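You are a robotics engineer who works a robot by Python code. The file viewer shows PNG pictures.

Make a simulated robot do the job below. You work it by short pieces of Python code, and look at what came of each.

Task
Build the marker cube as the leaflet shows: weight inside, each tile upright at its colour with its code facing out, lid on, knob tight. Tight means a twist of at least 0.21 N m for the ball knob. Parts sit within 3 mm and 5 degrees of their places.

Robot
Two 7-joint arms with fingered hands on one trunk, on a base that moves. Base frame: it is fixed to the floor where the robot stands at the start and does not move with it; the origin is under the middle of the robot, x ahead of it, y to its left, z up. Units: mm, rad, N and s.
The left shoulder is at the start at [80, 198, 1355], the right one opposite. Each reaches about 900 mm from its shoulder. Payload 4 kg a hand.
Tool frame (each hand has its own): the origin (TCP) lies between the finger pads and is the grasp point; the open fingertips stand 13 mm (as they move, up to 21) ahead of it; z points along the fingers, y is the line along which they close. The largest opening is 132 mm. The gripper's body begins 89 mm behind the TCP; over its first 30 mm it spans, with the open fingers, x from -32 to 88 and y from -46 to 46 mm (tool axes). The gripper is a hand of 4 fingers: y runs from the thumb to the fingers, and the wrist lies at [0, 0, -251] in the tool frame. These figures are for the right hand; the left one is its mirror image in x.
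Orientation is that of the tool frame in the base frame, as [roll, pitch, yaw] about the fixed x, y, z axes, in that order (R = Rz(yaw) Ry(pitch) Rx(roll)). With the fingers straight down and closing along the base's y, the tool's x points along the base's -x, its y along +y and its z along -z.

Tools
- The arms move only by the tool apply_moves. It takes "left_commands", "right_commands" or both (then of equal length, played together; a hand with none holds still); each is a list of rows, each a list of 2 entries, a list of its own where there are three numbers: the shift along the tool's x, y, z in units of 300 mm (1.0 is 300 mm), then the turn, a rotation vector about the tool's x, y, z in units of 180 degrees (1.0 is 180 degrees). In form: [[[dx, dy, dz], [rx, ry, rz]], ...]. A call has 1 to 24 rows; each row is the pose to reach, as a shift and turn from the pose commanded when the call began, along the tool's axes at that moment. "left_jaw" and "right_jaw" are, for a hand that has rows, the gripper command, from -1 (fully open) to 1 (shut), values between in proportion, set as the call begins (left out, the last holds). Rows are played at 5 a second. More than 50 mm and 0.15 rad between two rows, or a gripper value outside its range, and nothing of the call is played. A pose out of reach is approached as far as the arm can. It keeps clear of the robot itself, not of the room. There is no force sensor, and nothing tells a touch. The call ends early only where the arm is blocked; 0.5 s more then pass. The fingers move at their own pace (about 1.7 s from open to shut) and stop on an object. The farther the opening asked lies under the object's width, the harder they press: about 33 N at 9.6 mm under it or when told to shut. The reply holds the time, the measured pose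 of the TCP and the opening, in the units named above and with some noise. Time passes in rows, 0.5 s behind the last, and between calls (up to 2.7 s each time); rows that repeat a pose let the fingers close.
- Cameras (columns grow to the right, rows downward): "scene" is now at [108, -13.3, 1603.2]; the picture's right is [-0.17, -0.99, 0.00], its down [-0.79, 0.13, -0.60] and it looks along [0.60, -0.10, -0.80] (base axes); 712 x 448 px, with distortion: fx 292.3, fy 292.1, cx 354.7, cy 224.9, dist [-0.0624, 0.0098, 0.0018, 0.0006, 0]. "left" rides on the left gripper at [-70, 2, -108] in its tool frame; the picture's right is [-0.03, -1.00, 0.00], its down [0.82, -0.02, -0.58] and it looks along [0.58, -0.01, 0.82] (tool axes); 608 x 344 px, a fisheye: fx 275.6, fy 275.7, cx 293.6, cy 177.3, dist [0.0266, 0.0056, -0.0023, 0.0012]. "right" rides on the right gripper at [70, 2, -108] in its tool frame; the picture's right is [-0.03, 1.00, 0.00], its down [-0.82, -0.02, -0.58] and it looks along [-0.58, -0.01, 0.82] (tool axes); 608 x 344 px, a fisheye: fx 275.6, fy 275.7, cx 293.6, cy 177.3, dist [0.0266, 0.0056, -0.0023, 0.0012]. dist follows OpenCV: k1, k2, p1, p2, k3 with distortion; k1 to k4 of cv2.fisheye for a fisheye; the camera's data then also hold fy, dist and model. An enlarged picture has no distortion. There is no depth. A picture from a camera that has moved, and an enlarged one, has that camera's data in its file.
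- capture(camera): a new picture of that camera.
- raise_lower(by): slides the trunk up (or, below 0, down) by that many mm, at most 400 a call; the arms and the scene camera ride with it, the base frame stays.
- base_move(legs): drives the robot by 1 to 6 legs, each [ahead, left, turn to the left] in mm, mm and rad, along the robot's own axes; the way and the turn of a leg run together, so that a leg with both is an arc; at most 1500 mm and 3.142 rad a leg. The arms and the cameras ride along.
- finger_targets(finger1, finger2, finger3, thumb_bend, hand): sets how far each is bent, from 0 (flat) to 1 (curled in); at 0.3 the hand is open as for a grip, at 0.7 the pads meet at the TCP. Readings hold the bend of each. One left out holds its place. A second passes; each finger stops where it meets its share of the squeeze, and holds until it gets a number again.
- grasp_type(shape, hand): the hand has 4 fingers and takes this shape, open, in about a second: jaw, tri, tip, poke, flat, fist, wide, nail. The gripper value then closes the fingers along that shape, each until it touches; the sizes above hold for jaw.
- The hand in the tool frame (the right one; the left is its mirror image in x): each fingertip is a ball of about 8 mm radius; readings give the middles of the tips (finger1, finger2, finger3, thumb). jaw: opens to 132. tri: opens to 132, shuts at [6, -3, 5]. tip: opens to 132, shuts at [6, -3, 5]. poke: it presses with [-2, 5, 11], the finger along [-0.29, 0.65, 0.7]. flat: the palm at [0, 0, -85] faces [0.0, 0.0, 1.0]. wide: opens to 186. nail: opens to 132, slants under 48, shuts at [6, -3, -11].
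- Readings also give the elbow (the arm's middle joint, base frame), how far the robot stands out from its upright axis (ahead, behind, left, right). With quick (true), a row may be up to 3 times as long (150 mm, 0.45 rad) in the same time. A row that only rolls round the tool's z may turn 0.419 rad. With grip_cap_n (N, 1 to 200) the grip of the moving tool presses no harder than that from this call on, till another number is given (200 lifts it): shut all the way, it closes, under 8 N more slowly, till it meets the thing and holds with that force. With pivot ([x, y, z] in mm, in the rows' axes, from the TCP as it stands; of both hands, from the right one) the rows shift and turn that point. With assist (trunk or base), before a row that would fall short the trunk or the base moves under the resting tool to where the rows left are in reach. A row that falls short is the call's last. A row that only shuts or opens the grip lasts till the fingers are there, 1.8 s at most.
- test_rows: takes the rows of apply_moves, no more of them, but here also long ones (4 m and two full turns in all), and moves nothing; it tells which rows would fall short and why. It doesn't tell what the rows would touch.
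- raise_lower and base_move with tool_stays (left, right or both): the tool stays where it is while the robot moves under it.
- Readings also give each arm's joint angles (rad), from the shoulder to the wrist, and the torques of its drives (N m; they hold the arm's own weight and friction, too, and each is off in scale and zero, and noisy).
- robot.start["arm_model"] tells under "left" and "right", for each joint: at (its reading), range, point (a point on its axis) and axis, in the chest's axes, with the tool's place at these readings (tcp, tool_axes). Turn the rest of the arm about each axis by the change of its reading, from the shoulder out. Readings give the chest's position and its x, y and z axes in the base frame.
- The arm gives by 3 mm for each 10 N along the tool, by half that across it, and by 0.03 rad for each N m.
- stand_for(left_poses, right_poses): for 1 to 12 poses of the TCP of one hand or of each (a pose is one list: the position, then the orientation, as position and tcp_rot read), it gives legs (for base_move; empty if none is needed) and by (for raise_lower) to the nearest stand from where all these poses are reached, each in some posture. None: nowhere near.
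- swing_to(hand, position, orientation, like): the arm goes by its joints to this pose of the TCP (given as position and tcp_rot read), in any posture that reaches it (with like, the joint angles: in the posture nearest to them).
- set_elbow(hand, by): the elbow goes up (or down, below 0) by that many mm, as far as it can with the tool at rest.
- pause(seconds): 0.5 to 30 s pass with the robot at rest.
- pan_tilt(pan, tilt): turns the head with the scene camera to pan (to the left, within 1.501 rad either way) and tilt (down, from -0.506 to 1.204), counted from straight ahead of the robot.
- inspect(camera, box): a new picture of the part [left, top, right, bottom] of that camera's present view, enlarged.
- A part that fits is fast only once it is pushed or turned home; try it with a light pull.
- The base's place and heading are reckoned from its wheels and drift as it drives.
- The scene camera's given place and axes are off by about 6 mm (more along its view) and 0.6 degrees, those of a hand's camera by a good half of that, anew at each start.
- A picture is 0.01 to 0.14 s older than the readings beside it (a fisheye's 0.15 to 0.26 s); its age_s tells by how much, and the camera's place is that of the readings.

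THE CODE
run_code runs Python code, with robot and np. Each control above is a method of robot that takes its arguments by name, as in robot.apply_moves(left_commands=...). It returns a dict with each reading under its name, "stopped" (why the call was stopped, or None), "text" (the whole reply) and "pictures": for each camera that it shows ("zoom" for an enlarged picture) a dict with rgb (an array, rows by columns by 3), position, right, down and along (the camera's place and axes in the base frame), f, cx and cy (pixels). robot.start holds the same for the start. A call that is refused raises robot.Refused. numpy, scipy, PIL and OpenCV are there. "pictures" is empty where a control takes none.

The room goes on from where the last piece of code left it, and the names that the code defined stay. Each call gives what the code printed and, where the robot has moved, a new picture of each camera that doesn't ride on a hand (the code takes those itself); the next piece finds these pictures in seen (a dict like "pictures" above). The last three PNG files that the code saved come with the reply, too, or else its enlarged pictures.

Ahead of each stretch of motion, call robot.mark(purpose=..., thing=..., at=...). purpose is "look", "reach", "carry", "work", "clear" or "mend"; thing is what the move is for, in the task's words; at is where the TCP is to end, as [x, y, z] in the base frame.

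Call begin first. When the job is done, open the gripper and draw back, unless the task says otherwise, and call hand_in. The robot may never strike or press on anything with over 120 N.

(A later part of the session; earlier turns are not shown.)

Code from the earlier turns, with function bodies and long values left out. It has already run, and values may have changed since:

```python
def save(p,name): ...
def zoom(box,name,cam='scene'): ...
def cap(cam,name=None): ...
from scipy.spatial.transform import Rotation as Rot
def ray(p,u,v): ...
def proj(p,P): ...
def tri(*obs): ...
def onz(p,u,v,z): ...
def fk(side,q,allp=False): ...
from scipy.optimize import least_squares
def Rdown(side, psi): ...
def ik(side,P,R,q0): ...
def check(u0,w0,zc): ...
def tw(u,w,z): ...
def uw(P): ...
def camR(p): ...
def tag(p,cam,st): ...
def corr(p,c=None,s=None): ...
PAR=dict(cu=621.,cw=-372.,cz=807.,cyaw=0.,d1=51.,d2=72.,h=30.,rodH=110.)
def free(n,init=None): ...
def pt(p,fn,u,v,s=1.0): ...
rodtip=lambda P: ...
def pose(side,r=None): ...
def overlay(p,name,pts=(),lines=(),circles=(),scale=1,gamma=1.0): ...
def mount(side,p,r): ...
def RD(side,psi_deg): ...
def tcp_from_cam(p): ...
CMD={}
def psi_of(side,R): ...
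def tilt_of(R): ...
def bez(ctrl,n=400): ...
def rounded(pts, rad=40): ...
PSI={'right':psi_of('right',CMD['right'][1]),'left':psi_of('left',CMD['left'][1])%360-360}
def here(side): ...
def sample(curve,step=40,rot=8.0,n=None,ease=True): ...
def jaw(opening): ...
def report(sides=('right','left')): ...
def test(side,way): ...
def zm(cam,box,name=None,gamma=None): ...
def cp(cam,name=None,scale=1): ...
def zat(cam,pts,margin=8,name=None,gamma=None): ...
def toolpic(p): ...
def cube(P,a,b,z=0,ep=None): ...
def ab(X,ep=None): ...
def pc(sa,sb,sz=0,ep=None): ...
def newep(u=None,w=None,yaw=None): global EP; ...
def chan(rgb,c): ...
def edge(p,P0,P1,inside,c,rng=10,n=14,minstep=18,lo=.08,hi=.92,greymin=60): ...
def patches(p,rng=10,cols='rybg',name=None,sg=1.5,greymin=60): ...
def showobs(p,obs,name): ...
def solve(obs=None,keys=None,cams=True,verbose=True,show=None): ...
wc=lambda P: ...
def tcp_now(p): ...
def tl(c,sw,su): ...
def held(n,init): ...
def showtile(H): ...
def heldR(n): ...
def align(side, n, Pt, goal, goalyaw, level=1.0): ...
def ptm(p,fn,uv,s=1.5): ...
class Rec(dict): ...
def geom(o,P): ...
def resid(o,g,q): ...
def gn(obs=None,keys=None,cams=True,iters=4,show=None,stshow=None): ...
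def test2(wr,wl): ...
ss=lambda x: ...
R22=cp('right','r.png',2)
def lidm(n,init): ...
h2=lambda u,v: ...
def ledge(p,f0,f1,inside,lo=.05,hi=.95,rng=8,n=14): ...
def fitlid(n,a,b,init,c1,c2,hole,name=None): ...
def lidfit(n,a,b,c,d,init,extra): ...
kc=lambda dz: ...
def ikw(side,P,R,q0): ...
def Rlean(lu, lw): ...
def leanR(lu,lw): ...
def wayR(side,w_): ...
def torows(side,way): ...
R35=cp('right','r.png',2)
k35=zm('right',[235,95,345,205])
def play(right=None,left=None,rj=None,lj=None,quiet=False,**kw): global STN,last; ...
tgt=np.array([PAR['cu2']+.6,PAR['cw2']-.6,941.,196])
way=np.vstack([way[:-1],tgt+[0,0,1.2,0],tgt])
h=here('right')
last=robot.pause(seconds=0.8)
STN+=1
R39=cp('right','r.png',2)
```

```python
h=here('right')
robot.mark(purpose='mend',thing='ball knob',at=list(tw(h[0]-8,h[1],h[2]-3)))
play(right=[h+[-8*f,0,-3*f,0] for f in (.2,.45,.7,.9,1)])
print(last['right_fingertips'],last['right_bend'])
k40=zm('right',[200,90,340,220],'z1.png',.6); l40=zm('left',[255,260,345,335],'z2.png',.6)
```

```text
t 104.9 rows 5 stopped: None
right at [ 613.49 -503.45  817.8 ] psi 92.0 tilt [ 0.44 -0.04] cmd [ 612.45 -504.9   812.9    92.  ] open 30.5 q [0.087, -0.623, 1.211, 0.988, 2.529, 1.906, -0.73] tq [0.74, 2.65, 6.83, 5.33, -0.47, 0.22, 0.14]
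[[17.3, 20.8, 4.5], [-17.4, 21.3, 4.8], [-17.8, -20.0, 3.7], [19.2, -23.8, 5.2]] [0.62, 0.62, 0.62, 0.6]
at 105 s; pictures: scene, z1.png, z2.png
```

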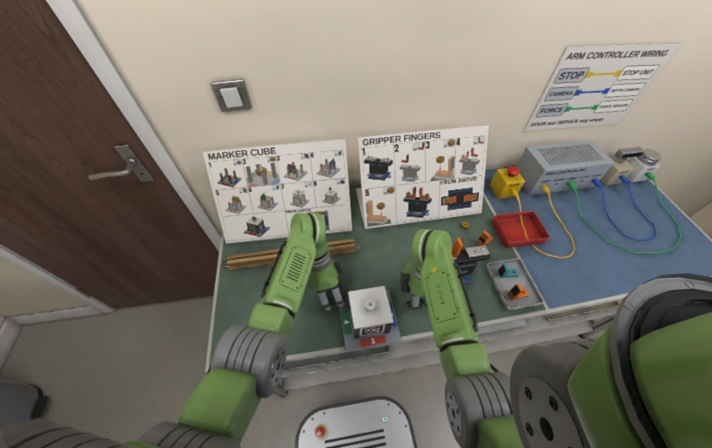

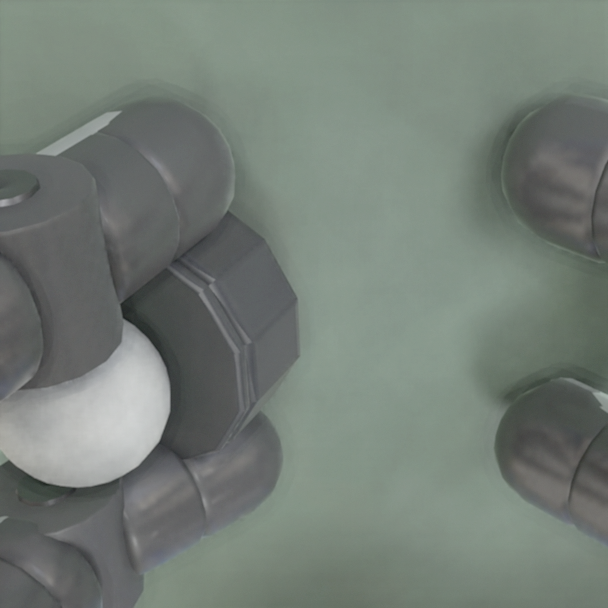

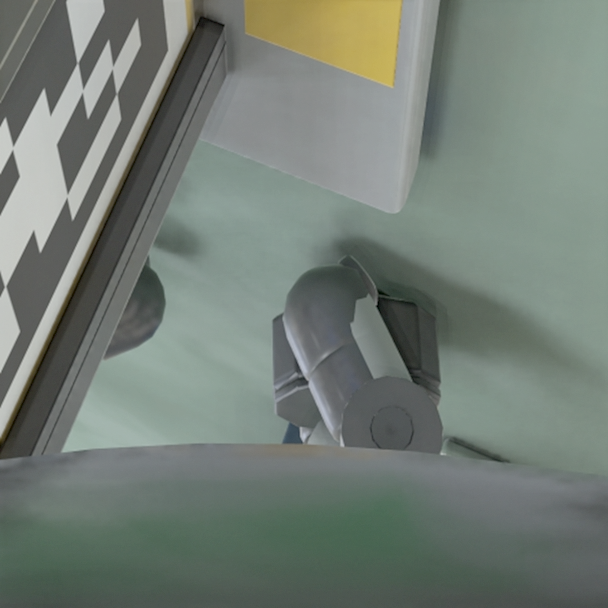

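```python
q=corr(toolpic(k40))
o,d=ray(q,80,396); Dist=9.85/np.sin(np.arctan(90/k40['f']))*1.03; print('ball in tool',o+d*Dist)
h=here('right')
robot.mark(purpose='mend',thing='ball knob',at=list(tw(h[0],h[1],h[2]+3.8)))
play(right=[h+[0,0,2.5,0],h+[0,0,3.8,0]])
last=robot.finger_targets(finger3=0.71,hand='right'); STN+=1
print(last['right_fingertips'],last['right_bend']); report(['right'])
k41=zm('right',[200,90,340,220],'z1.png',.6); l41=zm('left',[255,260,345,335],'z2.png',.6)
```

```text
ball in tool [ -1.18 -32.74  -7.34]
t 105.8 rows 2 stopped: None
right at [ 610.8  -505.03  817.8 ] psi 91.8 tilt [-0.04  0.06] cmd [ 612.45 -504.9   816.7    92.  ] open 28.4 q [0.087, -0.628, 1.218, 0.986, 2.52, 1.92, -0.737] tq [0.1, 5.44, 10.0, 7.46, -0.23, 0.16, 0.1]
[[17.3, 20.8, 4.5], [-18.5, 22.1, 5.7], [-18.1, -14.3, 7.4], [18.8, -21.4, 4.5]] [0.62, 0.62, 0.66, 0.61]
right at [ 610.67 -504.78  817.9 ] psi 91.8 tilt [-0.15  0.05] cmd [ 612.45 -504.9   816.7    92.  ] open 26.9 q [0.087, -0.628, 1.218, 0.986, 2.52, 1.922, -0.737] tq [0.41, 5.46, 9.83, 7.41, -0.2, -0.11, 0.11]
at 107 s; pictures: scene, z1.png, z2.png
```

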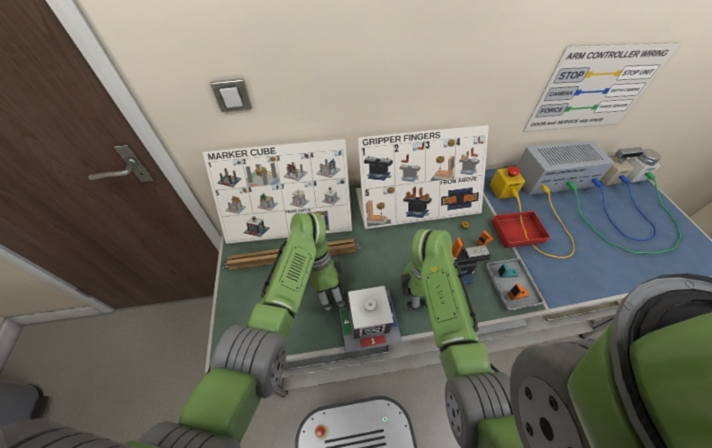

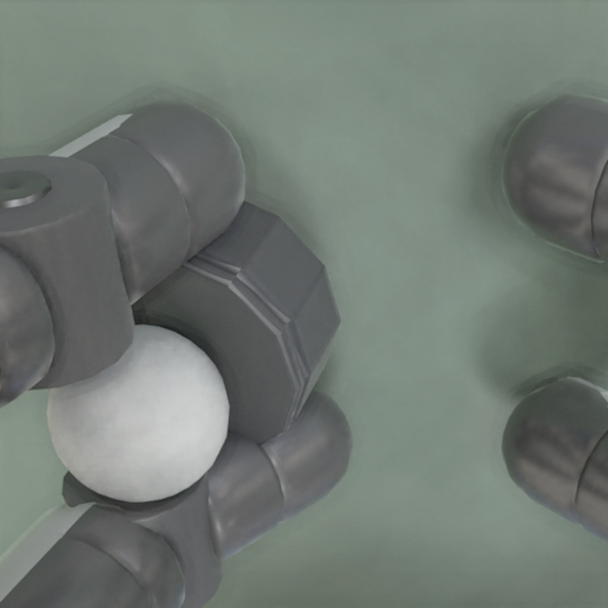

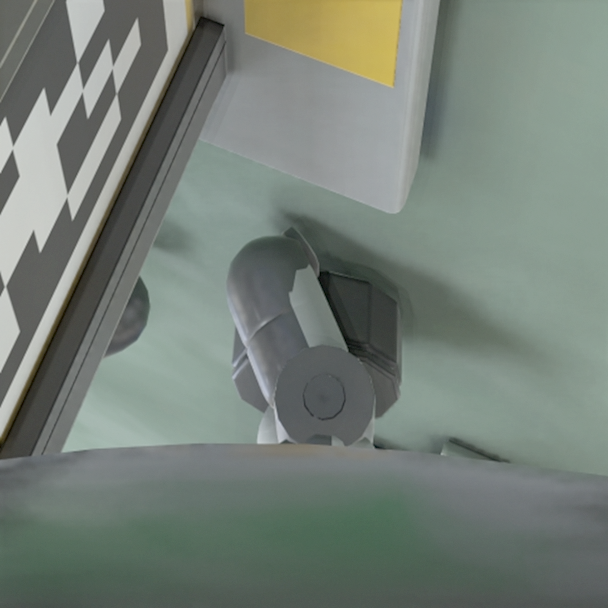

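```python
def knobpose(p,ball,rb,top,bot,x0=(0,-15,5,0.5,0)):
    q=corr(toolpic(p)); t=np.linspace(0,2*np.pi,360)
    def f(x):
        c=x[:3]; R=Rot.from_rotvec([x[3],x[4],0]).as_matrix(); ax=R@[0,0,-1.]
        B=c+ax*22.0; uv=proj(q,B)[0]; v=B-q['position']; dist=np.linalg.norm(v); cs=v@q['along']/dist
        r=[*(uv-ball),(9.85/dist*q['f']/cs**1.5-rb)*1.5]
        for pts,hh in ((top,11.16),(bot,0)):
            cir=proj(q,c+ax*hh+15*(np.c_[np.cos(t),np.sin(t),0*t]@R.T))
            for m in pts: r.append(np.min(np.linalg.norm(cir-m,axis=1)))
        return np.array(r)
    s=least_squares(f,np.array(x0,float),x_scale=[1,1,1,.05,.05]); x=s.x; R=Rot.from_rotvec([x[3],x[4],0]).as_matrix(); ax=R@[0,0,-1.]
    print('rim bottom centre',x[:3],'ball',x[:3]+ax*22,'axis',ax,'tilt %.1f'%np.degrees(np.arccos(-ax[2])),'rms %.1f'%np.sqrt(np.mean(s.fun**2))); return x,ax
knobpose(k35,(288,432),116,[(301,205),(389,224),(448,290),(210,221),(141,281),(120,360),(459,372)],[(301,151),(385,177),(437,234),(213,168),(152,217)],(0,0,11,0,0))
knobpose(k40,(80,396),90,[(174,265),(215,285),(250,343),(252,400),(228,445)],[(230,212),(266,240),(298,300),(299,355)],(0,-18,9,-0.6,0))
knobpose(k41,(139,413),90,[(186,260),(240,272),(289,320),(305,380),(290,428)],[(244,201),(281,217),(323,263),(340,320)],(0,-15,9,-0.5,0))
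```

```text
rim bottom centre [ 0.27  0.02 13.67] ball [ 0.22  0.45 -8.32] axis [-0.    0.02 -1.  ] tilt 1.1 rms 2.7
rim bottom centre [ -1.04 -23.23  12.73] ball [ -1.48 -32.42  -7.25] axis [-0.02 -0.42 -0.91] tilt 24.7 rms 3.6
rim bottom centre [ -0.21 -19.43  12.73] ball [ -3.34 -26.15  -7.99] axis [-0.14 -0.31 -0.94] tilt 19.7 rms 3.7
at 107 s; pictures: none, as the robot has not moved
```

```python
h=here('right')
robot.mark(purpose='mend',thing='ball knob',at=list(tw(h[0],h[1],h[2]+2)))
play(right=[h+[0,0,2,0]])
last=robot.finger_targets(finger3=0.74,thumb_bend=0.47,hand='right'); STN+=1
print(last['right_fingertips'],last['right_bend']); report(['right'])
k42=zm('right',[190,90,340,220],'z1.png',.6); l42=zm('left',[255,260,345,335],'z2.png',.6)
```

```text
t 107.3 rows 1 stopped: None
right at [ 612.53 -505.87  820.3 ] psi 91.8 tilt [-0.15  0.05] cmd [ 612.45 -504.9   818.7    92.  ] open 27.2 q [0.087, -0.63, 1.222, 0.988, 2.519, 1.927, -0.74] tq [0.27, 5.35, 10.61, 7.94, -0.21, 0.09, 0.07]
[[17.3, 20.8, 4.5], [-18.5, 22.1, 5.7], [-18.4, -0.1, 1.1], [18.9, -45.7, 4.3]] [0.62, 0.62, 0.74, 0.47]
right at [ 612.56 -505.78  820.4 ] psi 91.8 tilt [-0.15  0.05] cmd [ 612.45 -504.9   818.7    92.  ] open 52.7 q [0.087, -0.63, 1.222, 0.988, 2.517, 1.927, -0.74] tq [-0.04, 5.42, 10.25, 8.11, -0.14, -0.01, 0.1]
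at 109 s; pictures: scene, z1.png, z2.png
```

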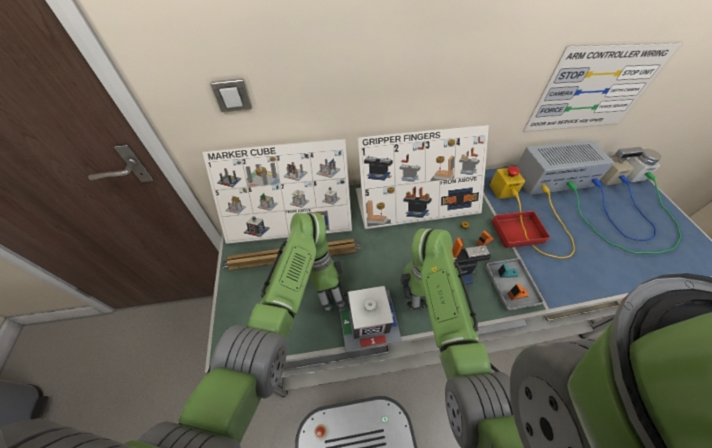

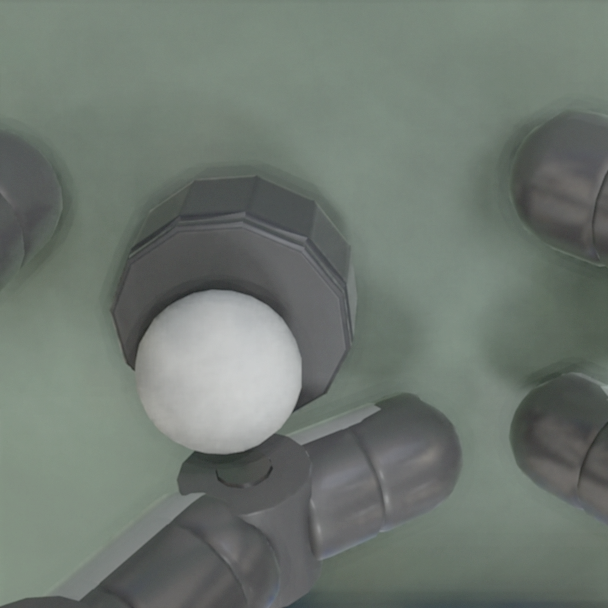

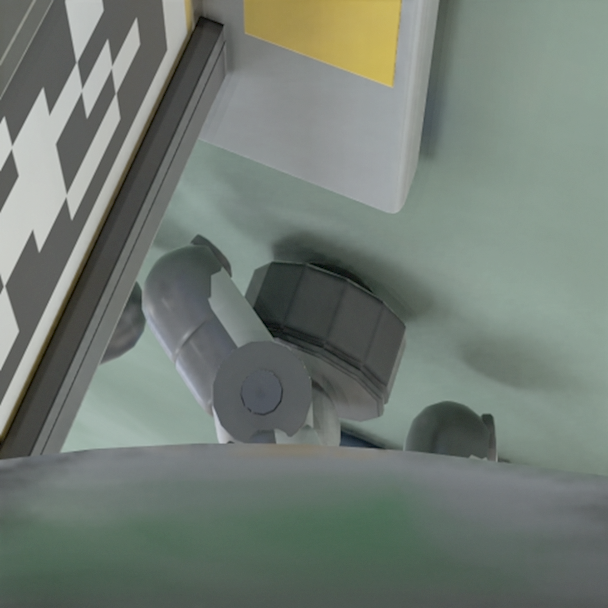

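```python
x,ax=knobpose(k42,(219,372),83,[(246,214),(306,240),(345,290),(353,345),(180,217),(129,255),(111,315)],[(256,175),(316,200),(351,245),(195,179),(147,213)],(5,-19,16,0,0))
Rt=CMD['right'][1]; d=uw(Rt@np.array([x[0]+ax[0]*7,x[1]+ax[1]*7,0])); print(d)
h=here('right'); away=np.r_[uw(Rt@np.array([-3.,0,0])),0]
robot.mark(purpose='mend',thing='ball knob',at=list(tw(h[0]+d[0],h[1]+d[1],816.5)))
play(right=[h+away+[0,0,1,0]]*5,rj=jaw(72))
print(last['right_fingertips'])
k43=zm('right',[190,90,340,220],'z1.png',.6)
```

```text
rim bottom centre [  0.85 -20.6   15.61] ball [  0.44 -20.74  -6.38] axis [-0.02 -0.01 -1.  ] tilt 1.1 rms 1.4
[20.66  0.    0.  ]
t 109.6 rows 5 stopped: None
right at [ 611.28 -501.09  820.6 ] psi 91.8 tilt [-0.15  0.05] cmd [ 612.35 -501.9   819.7    92.  ] open 71.3 q [0.079, -0.632, 1.223, 0.99, 2.515, 1.93, -0.731] tq [0.21, 5.6, 10.38, 7.93, -0.13, -0.01, 0.12]
[[17.1, 44.1, 4.6], [-18.2, 42.9, 4.4], [-17.1, -42.5, 6.0], [18.1, -44.6, 4.9]]
at 110 s; pictures: scene, z1.png
```

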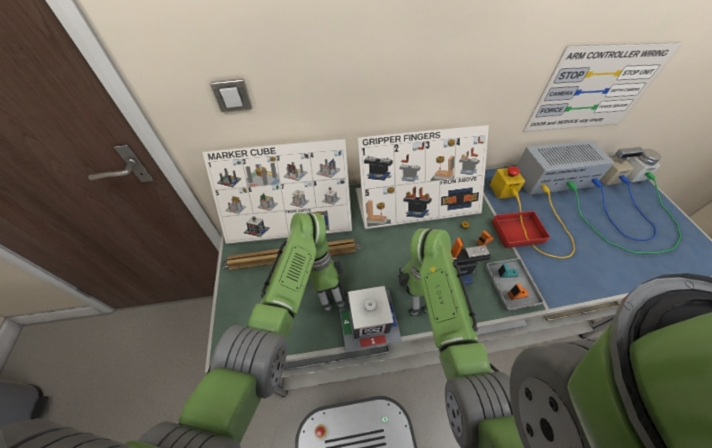

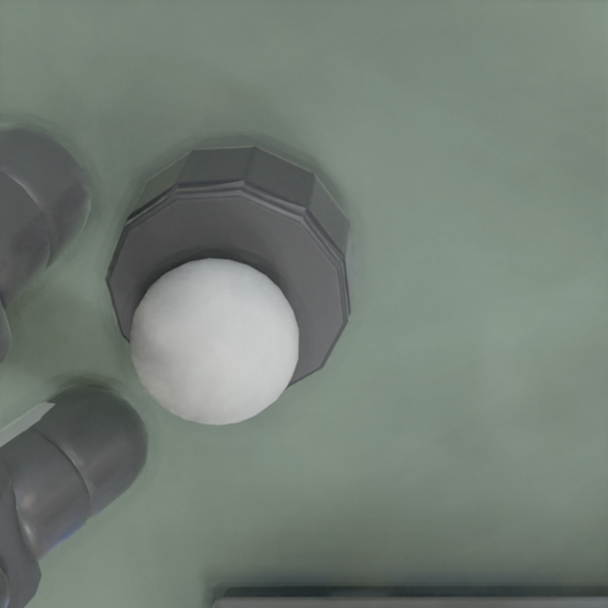

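```python
X,e=tri((corr(R22),*h2(370,148)),(corr(R35),*h2(166,272)),(corr(R39),*h2(185,275))); print('rail corner',uw(X),e)
x,ax=knobpose(k43,(215,341),84,[(244,182),(306,211),(346,262),(350,316),(177,184),(126,223),(106,281)],[(255,145),(315,173),(352,221),(192,149),(143,184)],(3,-20,16,0,0))
Rt=CMD['right'][1]; d=uw(Rt@np.array([x[0]+ax[0]*7-.2,x[1]+ax[1]*7-.2,0])); print(d)
h=here('right'); tgt=np.r_[h[0]+d[0],h[1]+d[1],817.0,89.5]; print(tgt)
robot.mark(purpose='mend',thing='ball knob',at=list(tw(*tgt[:3])))
play(right=[h+(tgt-h)*f for f in (.35,.75,.95,1)],rj=jaw(52))
print(last['right_fingertips'])
k44=zm('right',[235,95,345,205],'z1.png',.6); R44=cp('right','r.png',2)
```

```text
rail corner [ 649.08 -556.26  892.94] [0.11, 1.02, 1.05]
rim bottom centre [  4.41 -20.63  16.48] ball [  4.17 -20.85  -5.52] axis [-0.01 -0.01 -1.  ] tilt 0.8 rms 1.4
[21.03 -3.4   0.  ]
[ 633.38 -505.3   817.     89.5 ]
t 110.9 rows 4 stopped: None
right at [ 632.22 -505.13  817.5 ] psi 89.4 tilt [0.03 0.06] cmd [ 633.38 -505.3   817.     89.5 ] open 50.5 q [0.086, -0.534, 1.183, 0.93, 2.52, 1.922, -0.693] tq [0.1, 5.89, 10.93, 8.19, -0.12, -0.09, 0.11]
[[18.4, 32.5, 5.1], [-17.4, 33.4, 5.4], [-18.9, -32.1, 5.8], [18.1, -32.9, 4.5]]
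at 111 s; pictures: scene, z1.png, r.png
```

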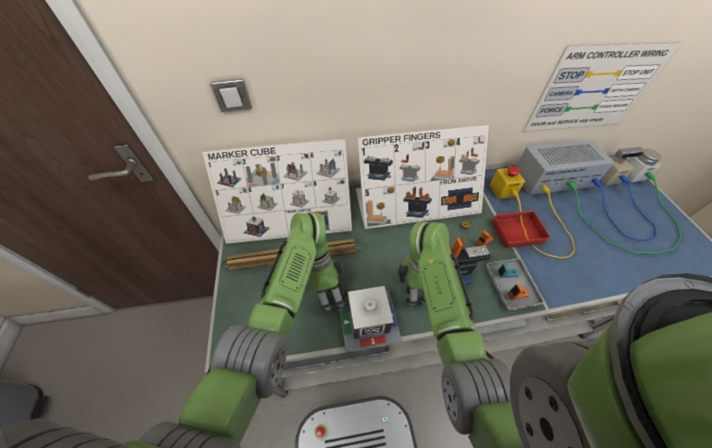

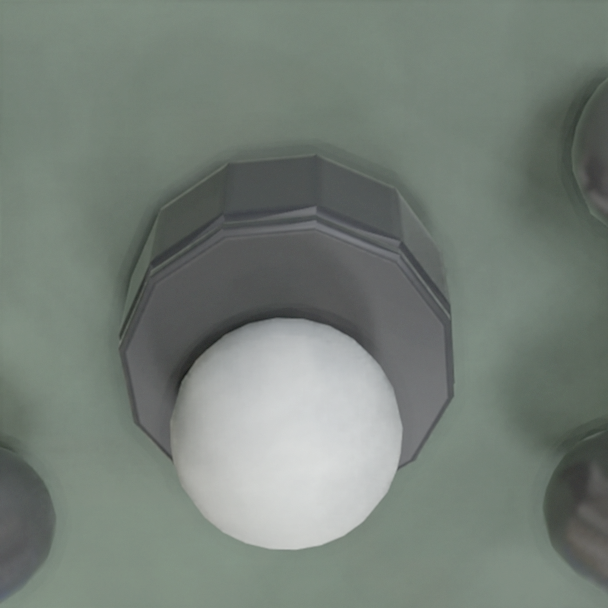

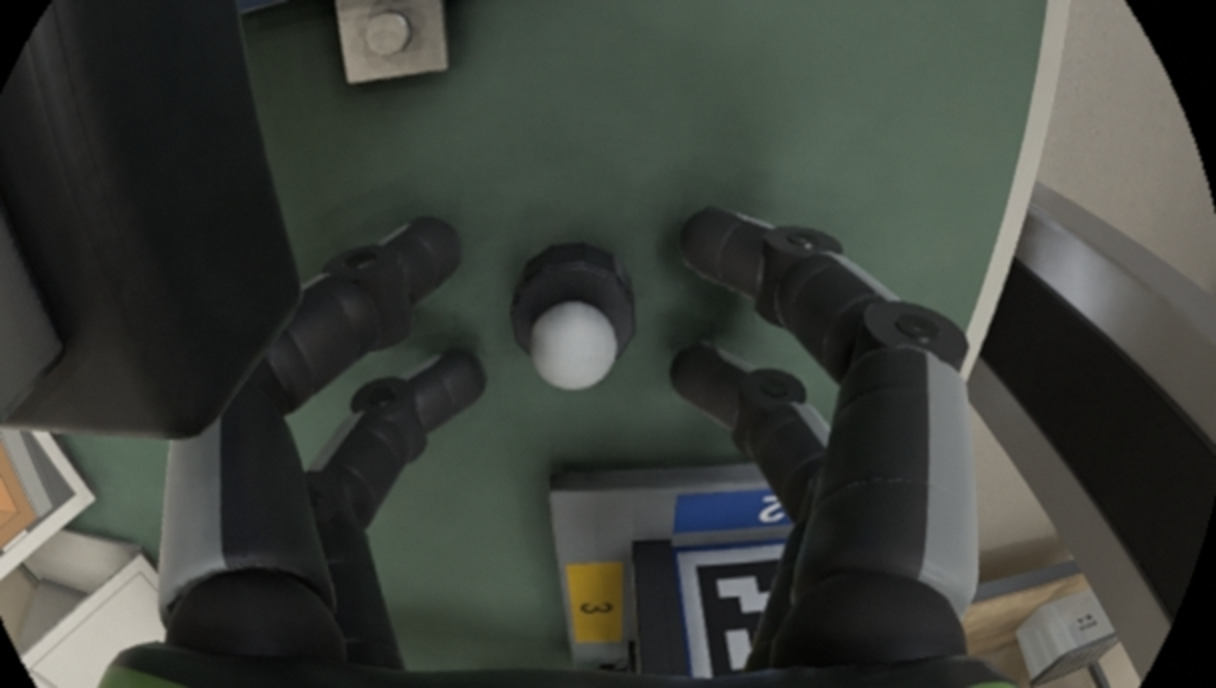

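```python
robot.mark(purpose='mend',thing='ball knob',at=list(CMD['right'][0]))
play(right=[here('right')]*8,rj=jaw(1.5))
print(last['right_fingertips'],last['right_bend'])
k45=zm('right',[235,95,345,205],'z1.png',.6)
```

```text
t 114.2 rows 8 stopped: None
right at [ 632.22 -505.13  817.5 ] psi 89.4 tilt [0.03 0.06] cmd [ 633.38 -505.3   817.     89.5 ] open 0.1 q [0.084, -0.534, 1.183, 0.93, 2.52, 1.922, -0.693] tq [0.18, 6.65, 10.68, 7.9, -0.13, 0.0, 0.13]
[[17.6, 8.1, 2.6], [-17.7, 1.0, 1.8], [-17.9, -3.7, 3.3], [19.9, 0.8, 0.7]] [0.71, 0.73, 0.72, 0.75]
at 114 s; pictures: scene, z1.png
```

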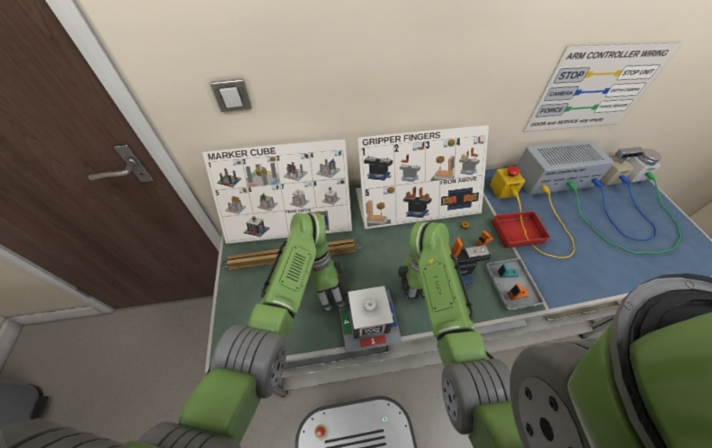

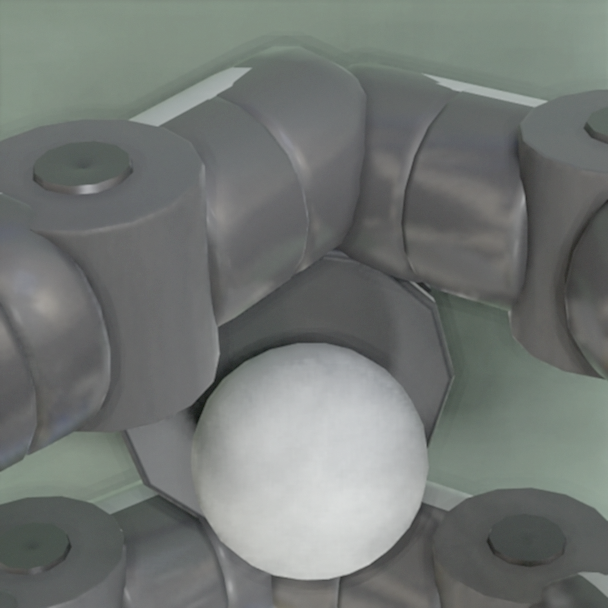

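```python
x,ax=knobpose(k45,(310,461),118,[(335,250),(434,297),(454,378),(124,432),(143,484),(428,448)],[],(0,0,12,0,0))
l45=zm('left',[265,265,345,335],'z2.png',.6)
```

```text
rim bottom centre [-3.18 -2.18 12.17] ball [-2.57  2.01 -9.42] axis [ 0.03  0.19 -0.98] tilt 11.1 rms 3.5
at 114 s; pictures: z2.png
```

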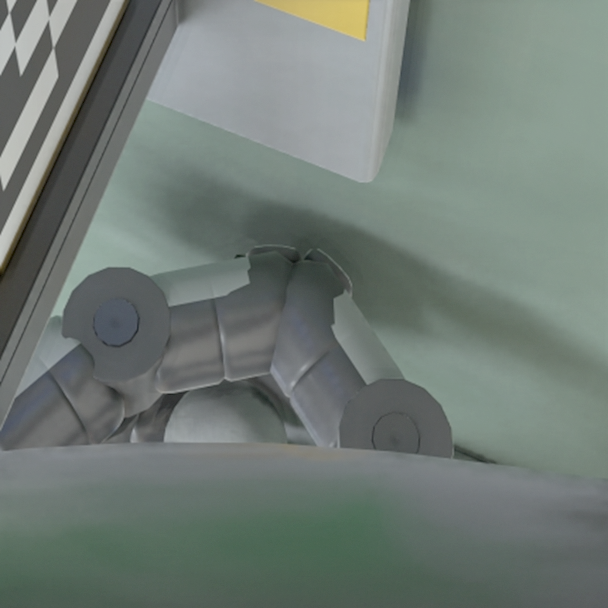

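```python
robot.mark(purpose='mend',thing='ball knob',at=list(CMD['right'][0]))
last=robot.finger_targets(finger2=0.61,thumb_bend=0.61,hand='right'); STN+=1
print(last['right_fingertips'],last['right_bend'])
k46=zm('right',[235,95,345,205],'z1.png',.6)
last=robot.finger_targets(finger1=0.61,finger3=0.61,hand='right'); STN+=1
print(last['right_fingertips'],last['right_bend']); report(['right'])
k47=zm('right',[235,95,345,205],'z2.png',.6)
```

```text
[[18.0, -29.1, -22.1], [-18.4, 29.5, 6.1], [-17.6, 31.8, -23.7], [17.3, -25.1, 3.1]] [0.91, 0.56, 0.92, 0.39]
[[17.9, 1.4, -2.7], [-18.5, 23.3, 5.9], [-18.7, -5.5, 2.4], [18.1, -19.0, 3.8]] [0.74, 0.61, 0.71, 0.61]
right at [ 632.16 -505.32  819.9 ] psi 89.6 tilt [0.15 0.06] cmd [ 633.38 -505.3   817.     89.5 ] open 6.9 q [0.084, -0.538, 1.187, 0.934, 2.52, 1.925, -0.695] tq [0.86, 5.08, 9.18, 7.04, -0.21, -0.26, 0.1]
at 117 s; pictures: scene, z1.png, z2.png
```

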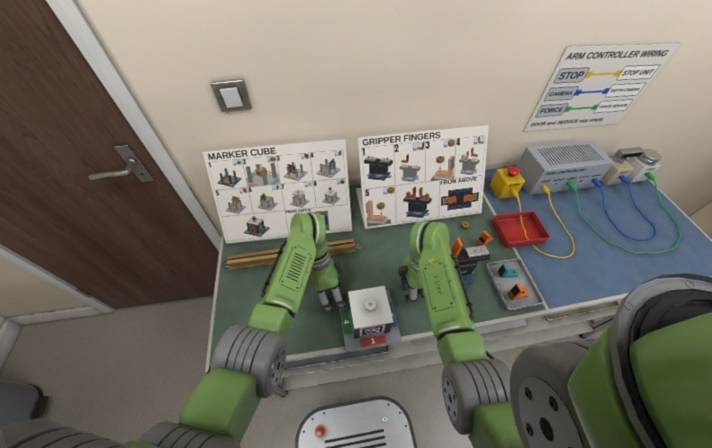

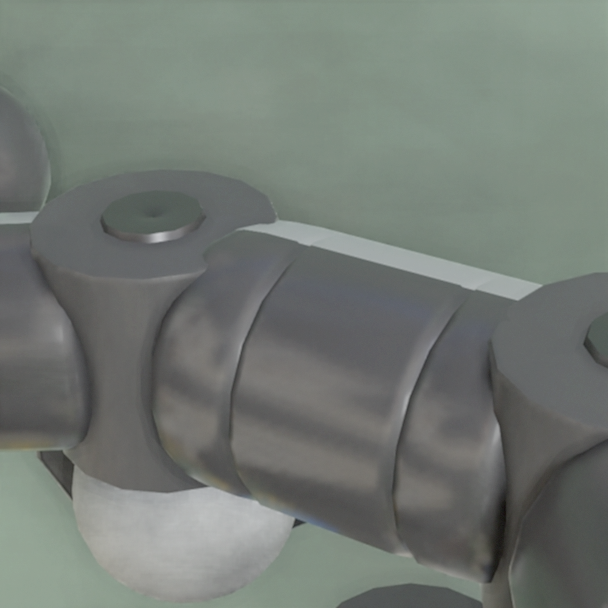

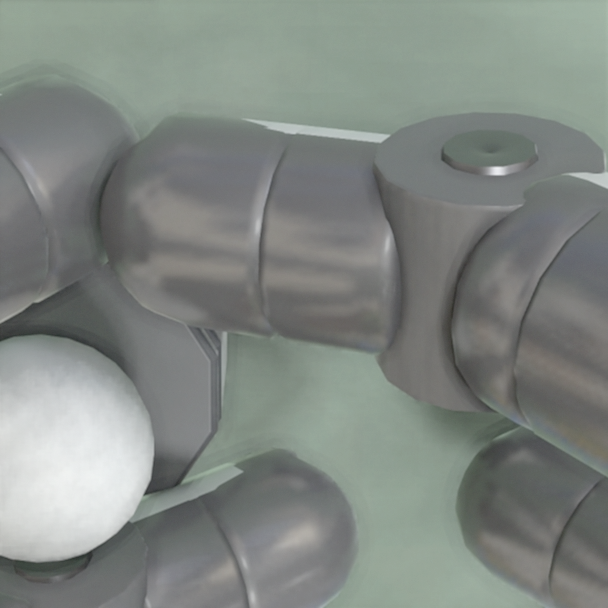

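```python
last=robot.finger_targets(finger1=0.6,finger2=0.6,finger3=0.72,thumb_bend=0.45,hand='right'); STN+=1
print(last['t'],last['right_fingertips'],last['right_bend']); report(['right'])
k48=zm('right',[190,90,340,220],'z1.png',.6); l48=zm('left',[265,255,365,335],'z2.png',.6)
```

```text
117.7 [[17.8, 24.1, 6.1], [-18.7, 23.8, 5.4], [-17.3, -6.5, 4.4], [19.2, -49.3, 5.1]] [0.6, 0.6, 0.71, 0.47]
right at [ 632.27 -505.98  820.  ] psi 89.4 tilt [-0.03 -0.06] cmd [ 633.38 -505.3   817.     89.5 ] open 59.4 q [0.084, -0.536, 1.183, 0.932, 2.52, 1.922, -0.693] tq [0.21, 6.9, 10.49, 7.74, -0.15, 0.04, 0.12]
at 118 s; pictures: scene, z1.png, z2.png
```

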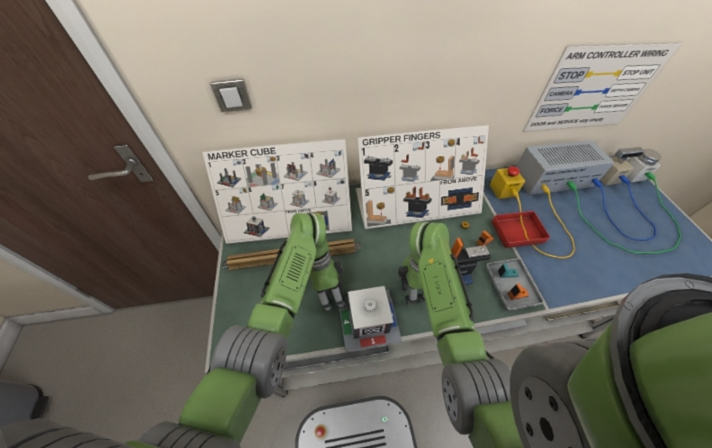

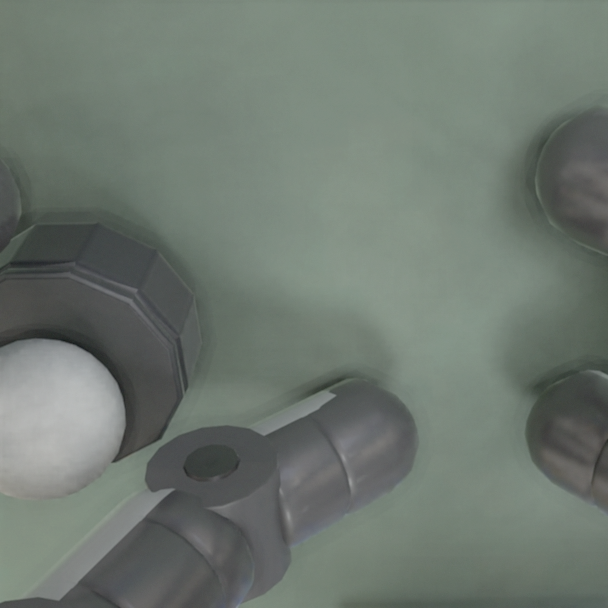

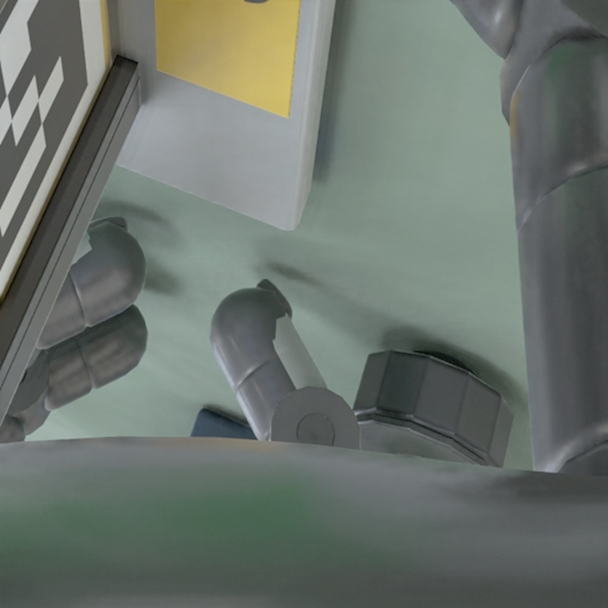

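```python
x,ax=knobpose(k48,(41,419),82,[(76,264),(139,290),(180,338),(186,392),(8,264)],[(98,223),(159,251),(195,295),(202,345),(36,224)],(-4,-40,15,0,0))
Rt=CMD['right'][1]; d=uw(Rt@np.array([x[0]+ax[0]*7,x[1]+ax[1]*7,0])); h=here('right'); print(d,h[:3]+d)
up=h+[0,d[1],23,0]
robot.mark(purpose='mend',thing='ball knob',at=list(tw(*(h[:3]+[0,d[1],0]))))
play(right=[h+[0,0,9,0],h+[0,d[1]*.3,18,0],up])
play(right=[up]*7,rj=jaw(118),grip_cap_n=8)
print(last['right_fingertips'])
R49=cp('right','r.png',2)
```

```text
rim bottom centre [ -4.44 -42.17  14.45] ball [ -4.5  -42.36  -7.55] axis [-0.   -0.01 -1.  ] tilt 0.5 rms 2.1
[42.27  4.09  0.  ] [ 675.65 -501.21  817.  ]
t 118.8 rows 3 stopped: None
right at [ 633.34 -498.78  839.9 ] psi 89.4 tilt [-0.03 -0.06] cmd [ 633.38 -501.21  840.     89.5 ] open 59.0 q [0.072, -0.565, 1.244, 0.955, 2.482, 1.997, -0.717] tq [-0.35, 6.7, 11.21, 7.76, -0.21, 0.09, 0.12]
t 121.3 rows 7 stopped: None
right at [ 633.39 -498.27  840.1 ] psi 89.4 tilt [-0.03 -0.06] cmd [ 633.38 -501.21  840.     89.5 ] open 118.5 q [0.07, -0.565, 1.244, 0.955, 2.48, 1.998, -0.717] tq [0.29, 6.22, 10.88, 7.99, -0.15, -0.01, 0.13]
[[18.1, 67.6, 5.2], [-18.1, 67.0, 5.7], [-17.0, -67.2, 4.9], [19.2, -66.4, 5.8]]
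at 121 s; pictures: scene, r.png
```

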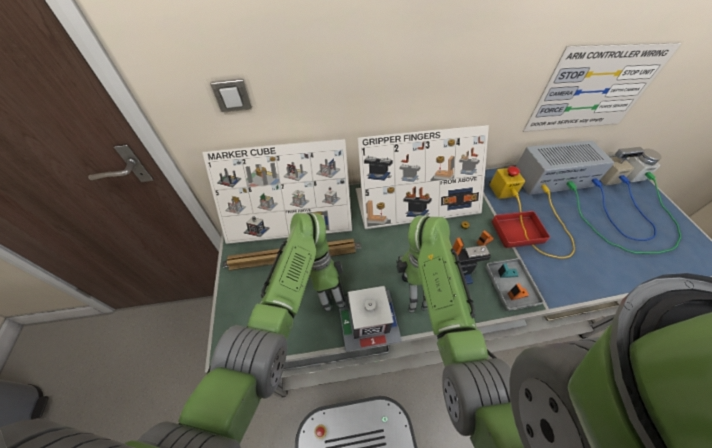

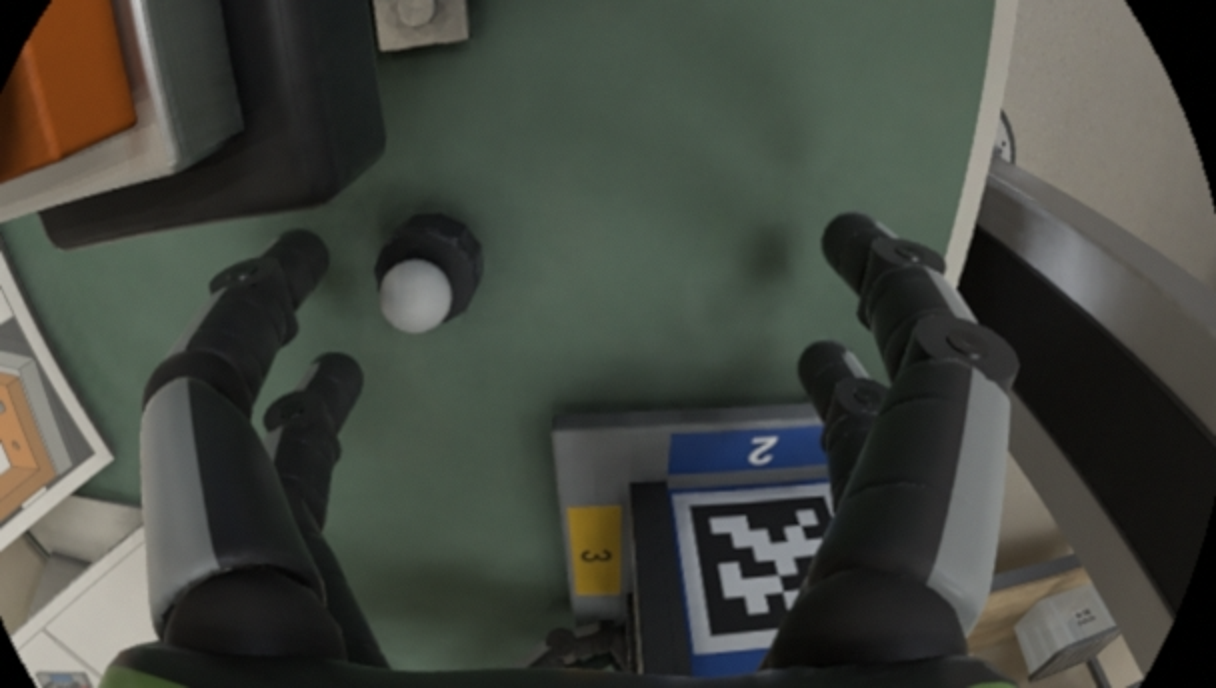

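```python
h=here('right'); low=h+[0,-1,-23,0]
robot.mark(purpose='mend',thing='ball knob',at=list(tw(low[0]-12,low[1],low[2])))
play(right=[h+[0,-.4,-10,0],h+[0,-.8,-19,0],low])
play(right=[low+[-12*f,0,0,0] for f in np.linspace(.1,1,10)],rj=jaw(25))
print(last['right_fingertips'])
k50=zm('right',[235,95,345,205],'z1.png',.6); R50=cp('right','r.png',2)
```

```text
t 122.2 rows 3 stopped: None
right at [ 632.84 -501.76  817.8 ] psi 89.4 tilt [-0.15  0.06] cmd [ 633.38 -502.21  817.     89.5 ] open 118.5 q [0.075, -0.532, 1.176, 0.937, 2.519, 1.927, -0.686] tq [0.5, 5.9, 10.98, 8.5, -0.06, -0.07, 0.11]
t 124.7 rows 10 stopped: None
right at [ 620.43 -501.61  818.7 ] psi 89.4 tilt [-0.03 -0.06] cmd [ 621.38 -502.21  817.     89.5 ] open 22.5 q [0.077, -0.585, 1.192, 0.977, 2.517, 1.929, -0.689] tq [0.12, 5.79, 10.38, 7.77, -0.26, -0.01, 0.06]
[[17.5, 8.4, 0.9], [-18.1, 7.2, 2.0], [-17.8, -7.5, 1.8], [18.8, -20.4, 3.1]]
at 125 s; pictures: scene, z1.png, r.png
```

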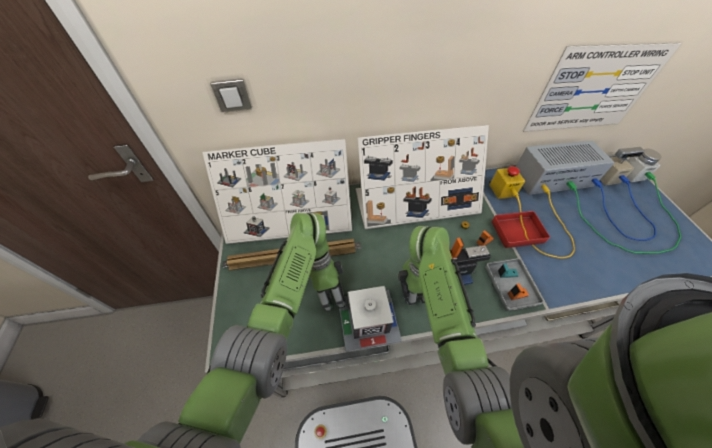

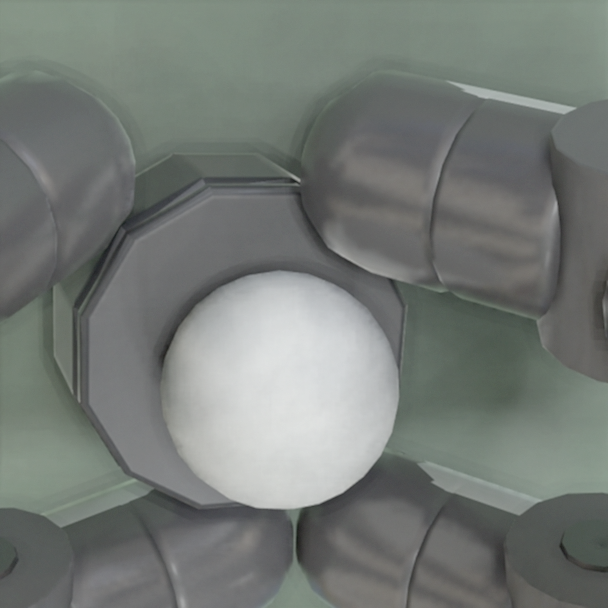

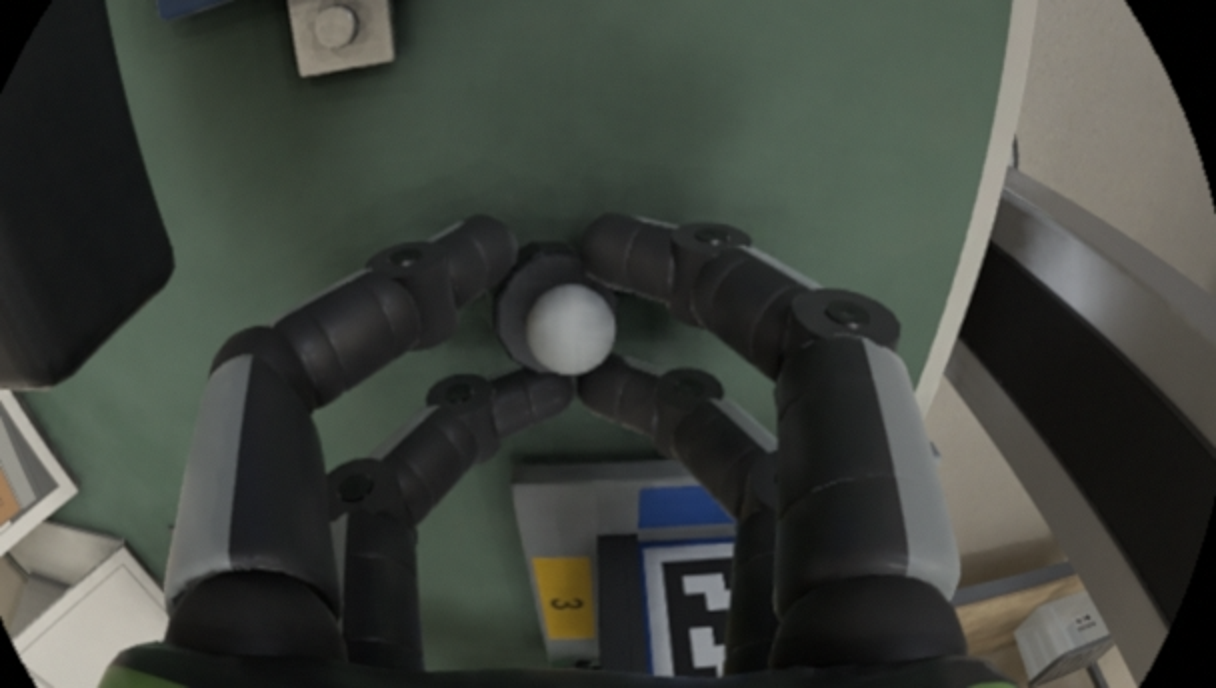

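```python
h=here('right')
robot.mark(purpose='mend',thing='ball knob',at=list(tw(h[0]+4,h[1]+18,h[2])))
play(right=[h+[0,0,.5,0]]*7,rj=jaw(54),grip_cap_n=200)
print(last['right_fingertips'])
k51=zm('right',[215,85,345,205],'z1.png',.6)
```

```text
t 127.2 rows 7 stopped: None
right at [ 620.53 -501.64  818.7 ] psi 89.4 tilt [-0.03 -0.06] cmd [ 621.38 -502.21  817.5    89.5 ] open 53.3 q [0.077, -0.585, 1.192, 0.977, 2.517, 1.929, -0.689] tq [0.07, 5.83, 10.31, 8.19, -0.15, -0.03, 0.14]
[[17.7, 35.0, 5.9], [-17.9, 34.7, 4.3], [-17.3, -35.1, 5.6], [18.5, -35.1, 4.9]]
at 127 s; pictures: scene, z1.png
```

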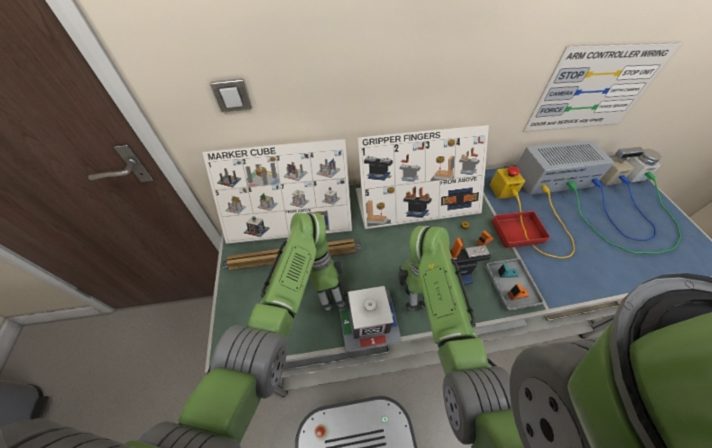

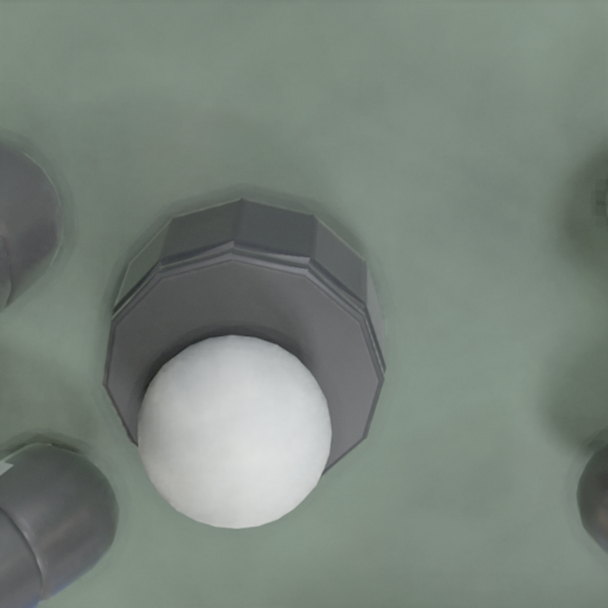

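```python
x,ax=knobpose(k51,(235,431),96.5,[(234,243),(310,258),(366,305),(385,373),(160,261),(110,315),(103,385)],[(244,199),(315,214),(366,260),(172,217),(126,264)],(0,-10,14,0,0))
q=corr(toolpic(k51)); c=x[:3]+ax*11.16; angs=[]
for uv in [(234,243),(310,258),(366,305),(385,373),(160,261),(110,315),(103,385)]:
    o,d=ray(q,*uv); X=o+d*(c[2]-o[2])/d[2]; angs.append((np.degrees(np.arctan2(X[1]-c[1],X[0]-c[0]))+15)%30-15)
print('vertex angles',np.round(angs,1))
h=here('right'); K=uw(CMD['right'][0]+CMD['right'][1]@np.array([x[0]+ax[0]*7,x[1]+ax[1]*7,0])); print('knob (command frame)',K)
va=np.mean(angs)   # tool z points down: a vertex at +va about tool z lies clockwise
psk=h[3]-va-15 if va>-3 else h[3]-va-15
KOFF=np.array([18.2,0,0])
def around(K,ps,z=None,off=None):
    P=K-uw(RD('right',ps)@(KOFF if off is None else off)); return np.r_[P[:2],K[2] if z is None else z,ps]
tgt=around(K,psk,816.6); print(h,tgt)
```

```text
rim bottom centre [  0.92 -10.32  14.1 ] ball [  0.81 -10.02  -7.9 ] axis [-0.    0.01 -1.  ] tilt 0.8 rms 1.9
vertex angles [ 1.4  0.8 -0.1  2.   1.4 -0.9 -4.1]
knob (command frame) [ 631.59 -503.19  817.5 ]
[ 621.38 -502.21  817.5    89.5 ] [ 636.48 -485.66  816.6    74.43]
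at 127 s; pictures: none, as the robot has not moved
```

```python
robot.mark(purpose='mend',thing='ball knob',at=list(tw(*tgt[:3])))
play(right=[h+(tgt-h)*f for f in (.25,.6,.88,.98,1)],rj=jaw(43))
print(last['right_fingertips'])
k52=zm('right',[215,65,355,185],'z1.png',.6)
```

```text
t 128.4 rows 5 stopped: None
right at [ 636.54 -483.96  818.2 ] psi 74.5 tilt [-0.19 -0.13] cmd [ 636.48 -485.66  816.6    74.43] open 42.5 q [0.024, -0.499, 1.133, 0.963, 2.505, 1.95, -0.382] tq [0.27, 6.87, 10.42, 7.7, -0.2, 0.05, 0.09]
[[18.2, 30.2, 5.1], [-18.1, 29.4, 6.1], [-17.6, -30.3, 5.0], [18.1, -28.9, 5.2]]
at 128 s; pictures: scene, z1.png
```

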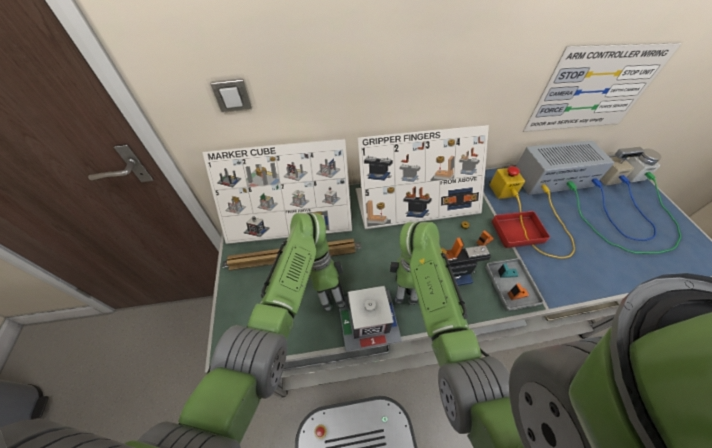

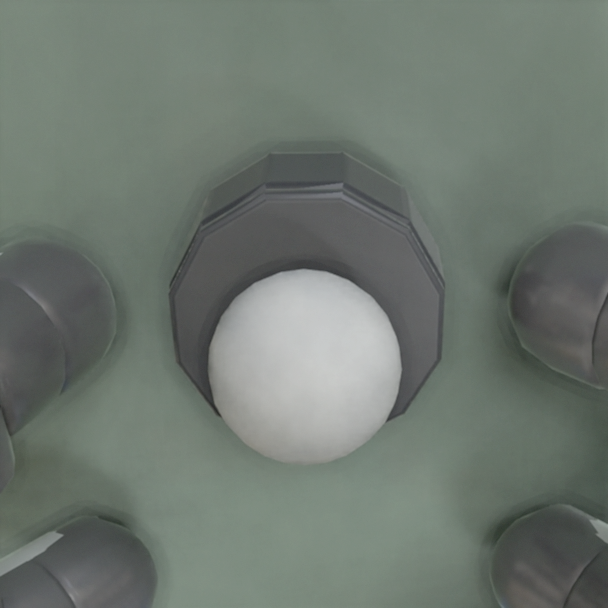

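```python
x,ax=knobpose(k52,(305,366),97,[(264,186),(343,184),(410,220),(445,286),(442,360),(200,225),(168,292),(176,363)],[(270,153),(343,152),(406,186),(210,191)],(18,0,13,0,0))
c=x[:3]+ax*7; err=np.array([c[0]-18.2,c[1]-0.3,0]); print('error',err)
h=here('right')+np.r_[uw(CMD['right'][1]@err),0]+[0,0,-.4,0]
robot.mark(purpose='mend',thing='ball knob',at=list(tw(*h[:3])))
play(right=[h]*8,rj=1.0,grip_cap_n=200)
print(last['right_fingertips'],last['right_bend'])
k53=zm('right',[215,65,355,185],'z1.png',.6); R53=cp('right','r.png',2)
```

```text
rim bottom centre [17.84  0.03 13.09] ball [17.95 -0.06 -8.91] axis [ 0. -0. -1.] tilt 0.4 rms 1.8
error [-0.32 -0.3   0.  ]
t 131.0 rows 8 stopped: None
right at [ 636.38 -484.12  818.  ] psi 74.5 tilt [-0.3 -0.1] cmd [ 636.86 -485.43  816.2    74.43] open 17.9 q [0.024, -0.501, 1.133, 0.963, 2.506, 1.95, -0.384] tq [0.25, 6.79, 10.61, 8.12, -0.13, 0.02, 0.12]
[[18.2, 19.3, 4.0], [-18.8, 3.8, 3.1], [-18.1, -5.0, 2.8], [19.1, -18.2, 4.3]] [0.64, 0.72, 0.72, 0.62]
at 131 s; pictures: scene, z1.png, r.png
```

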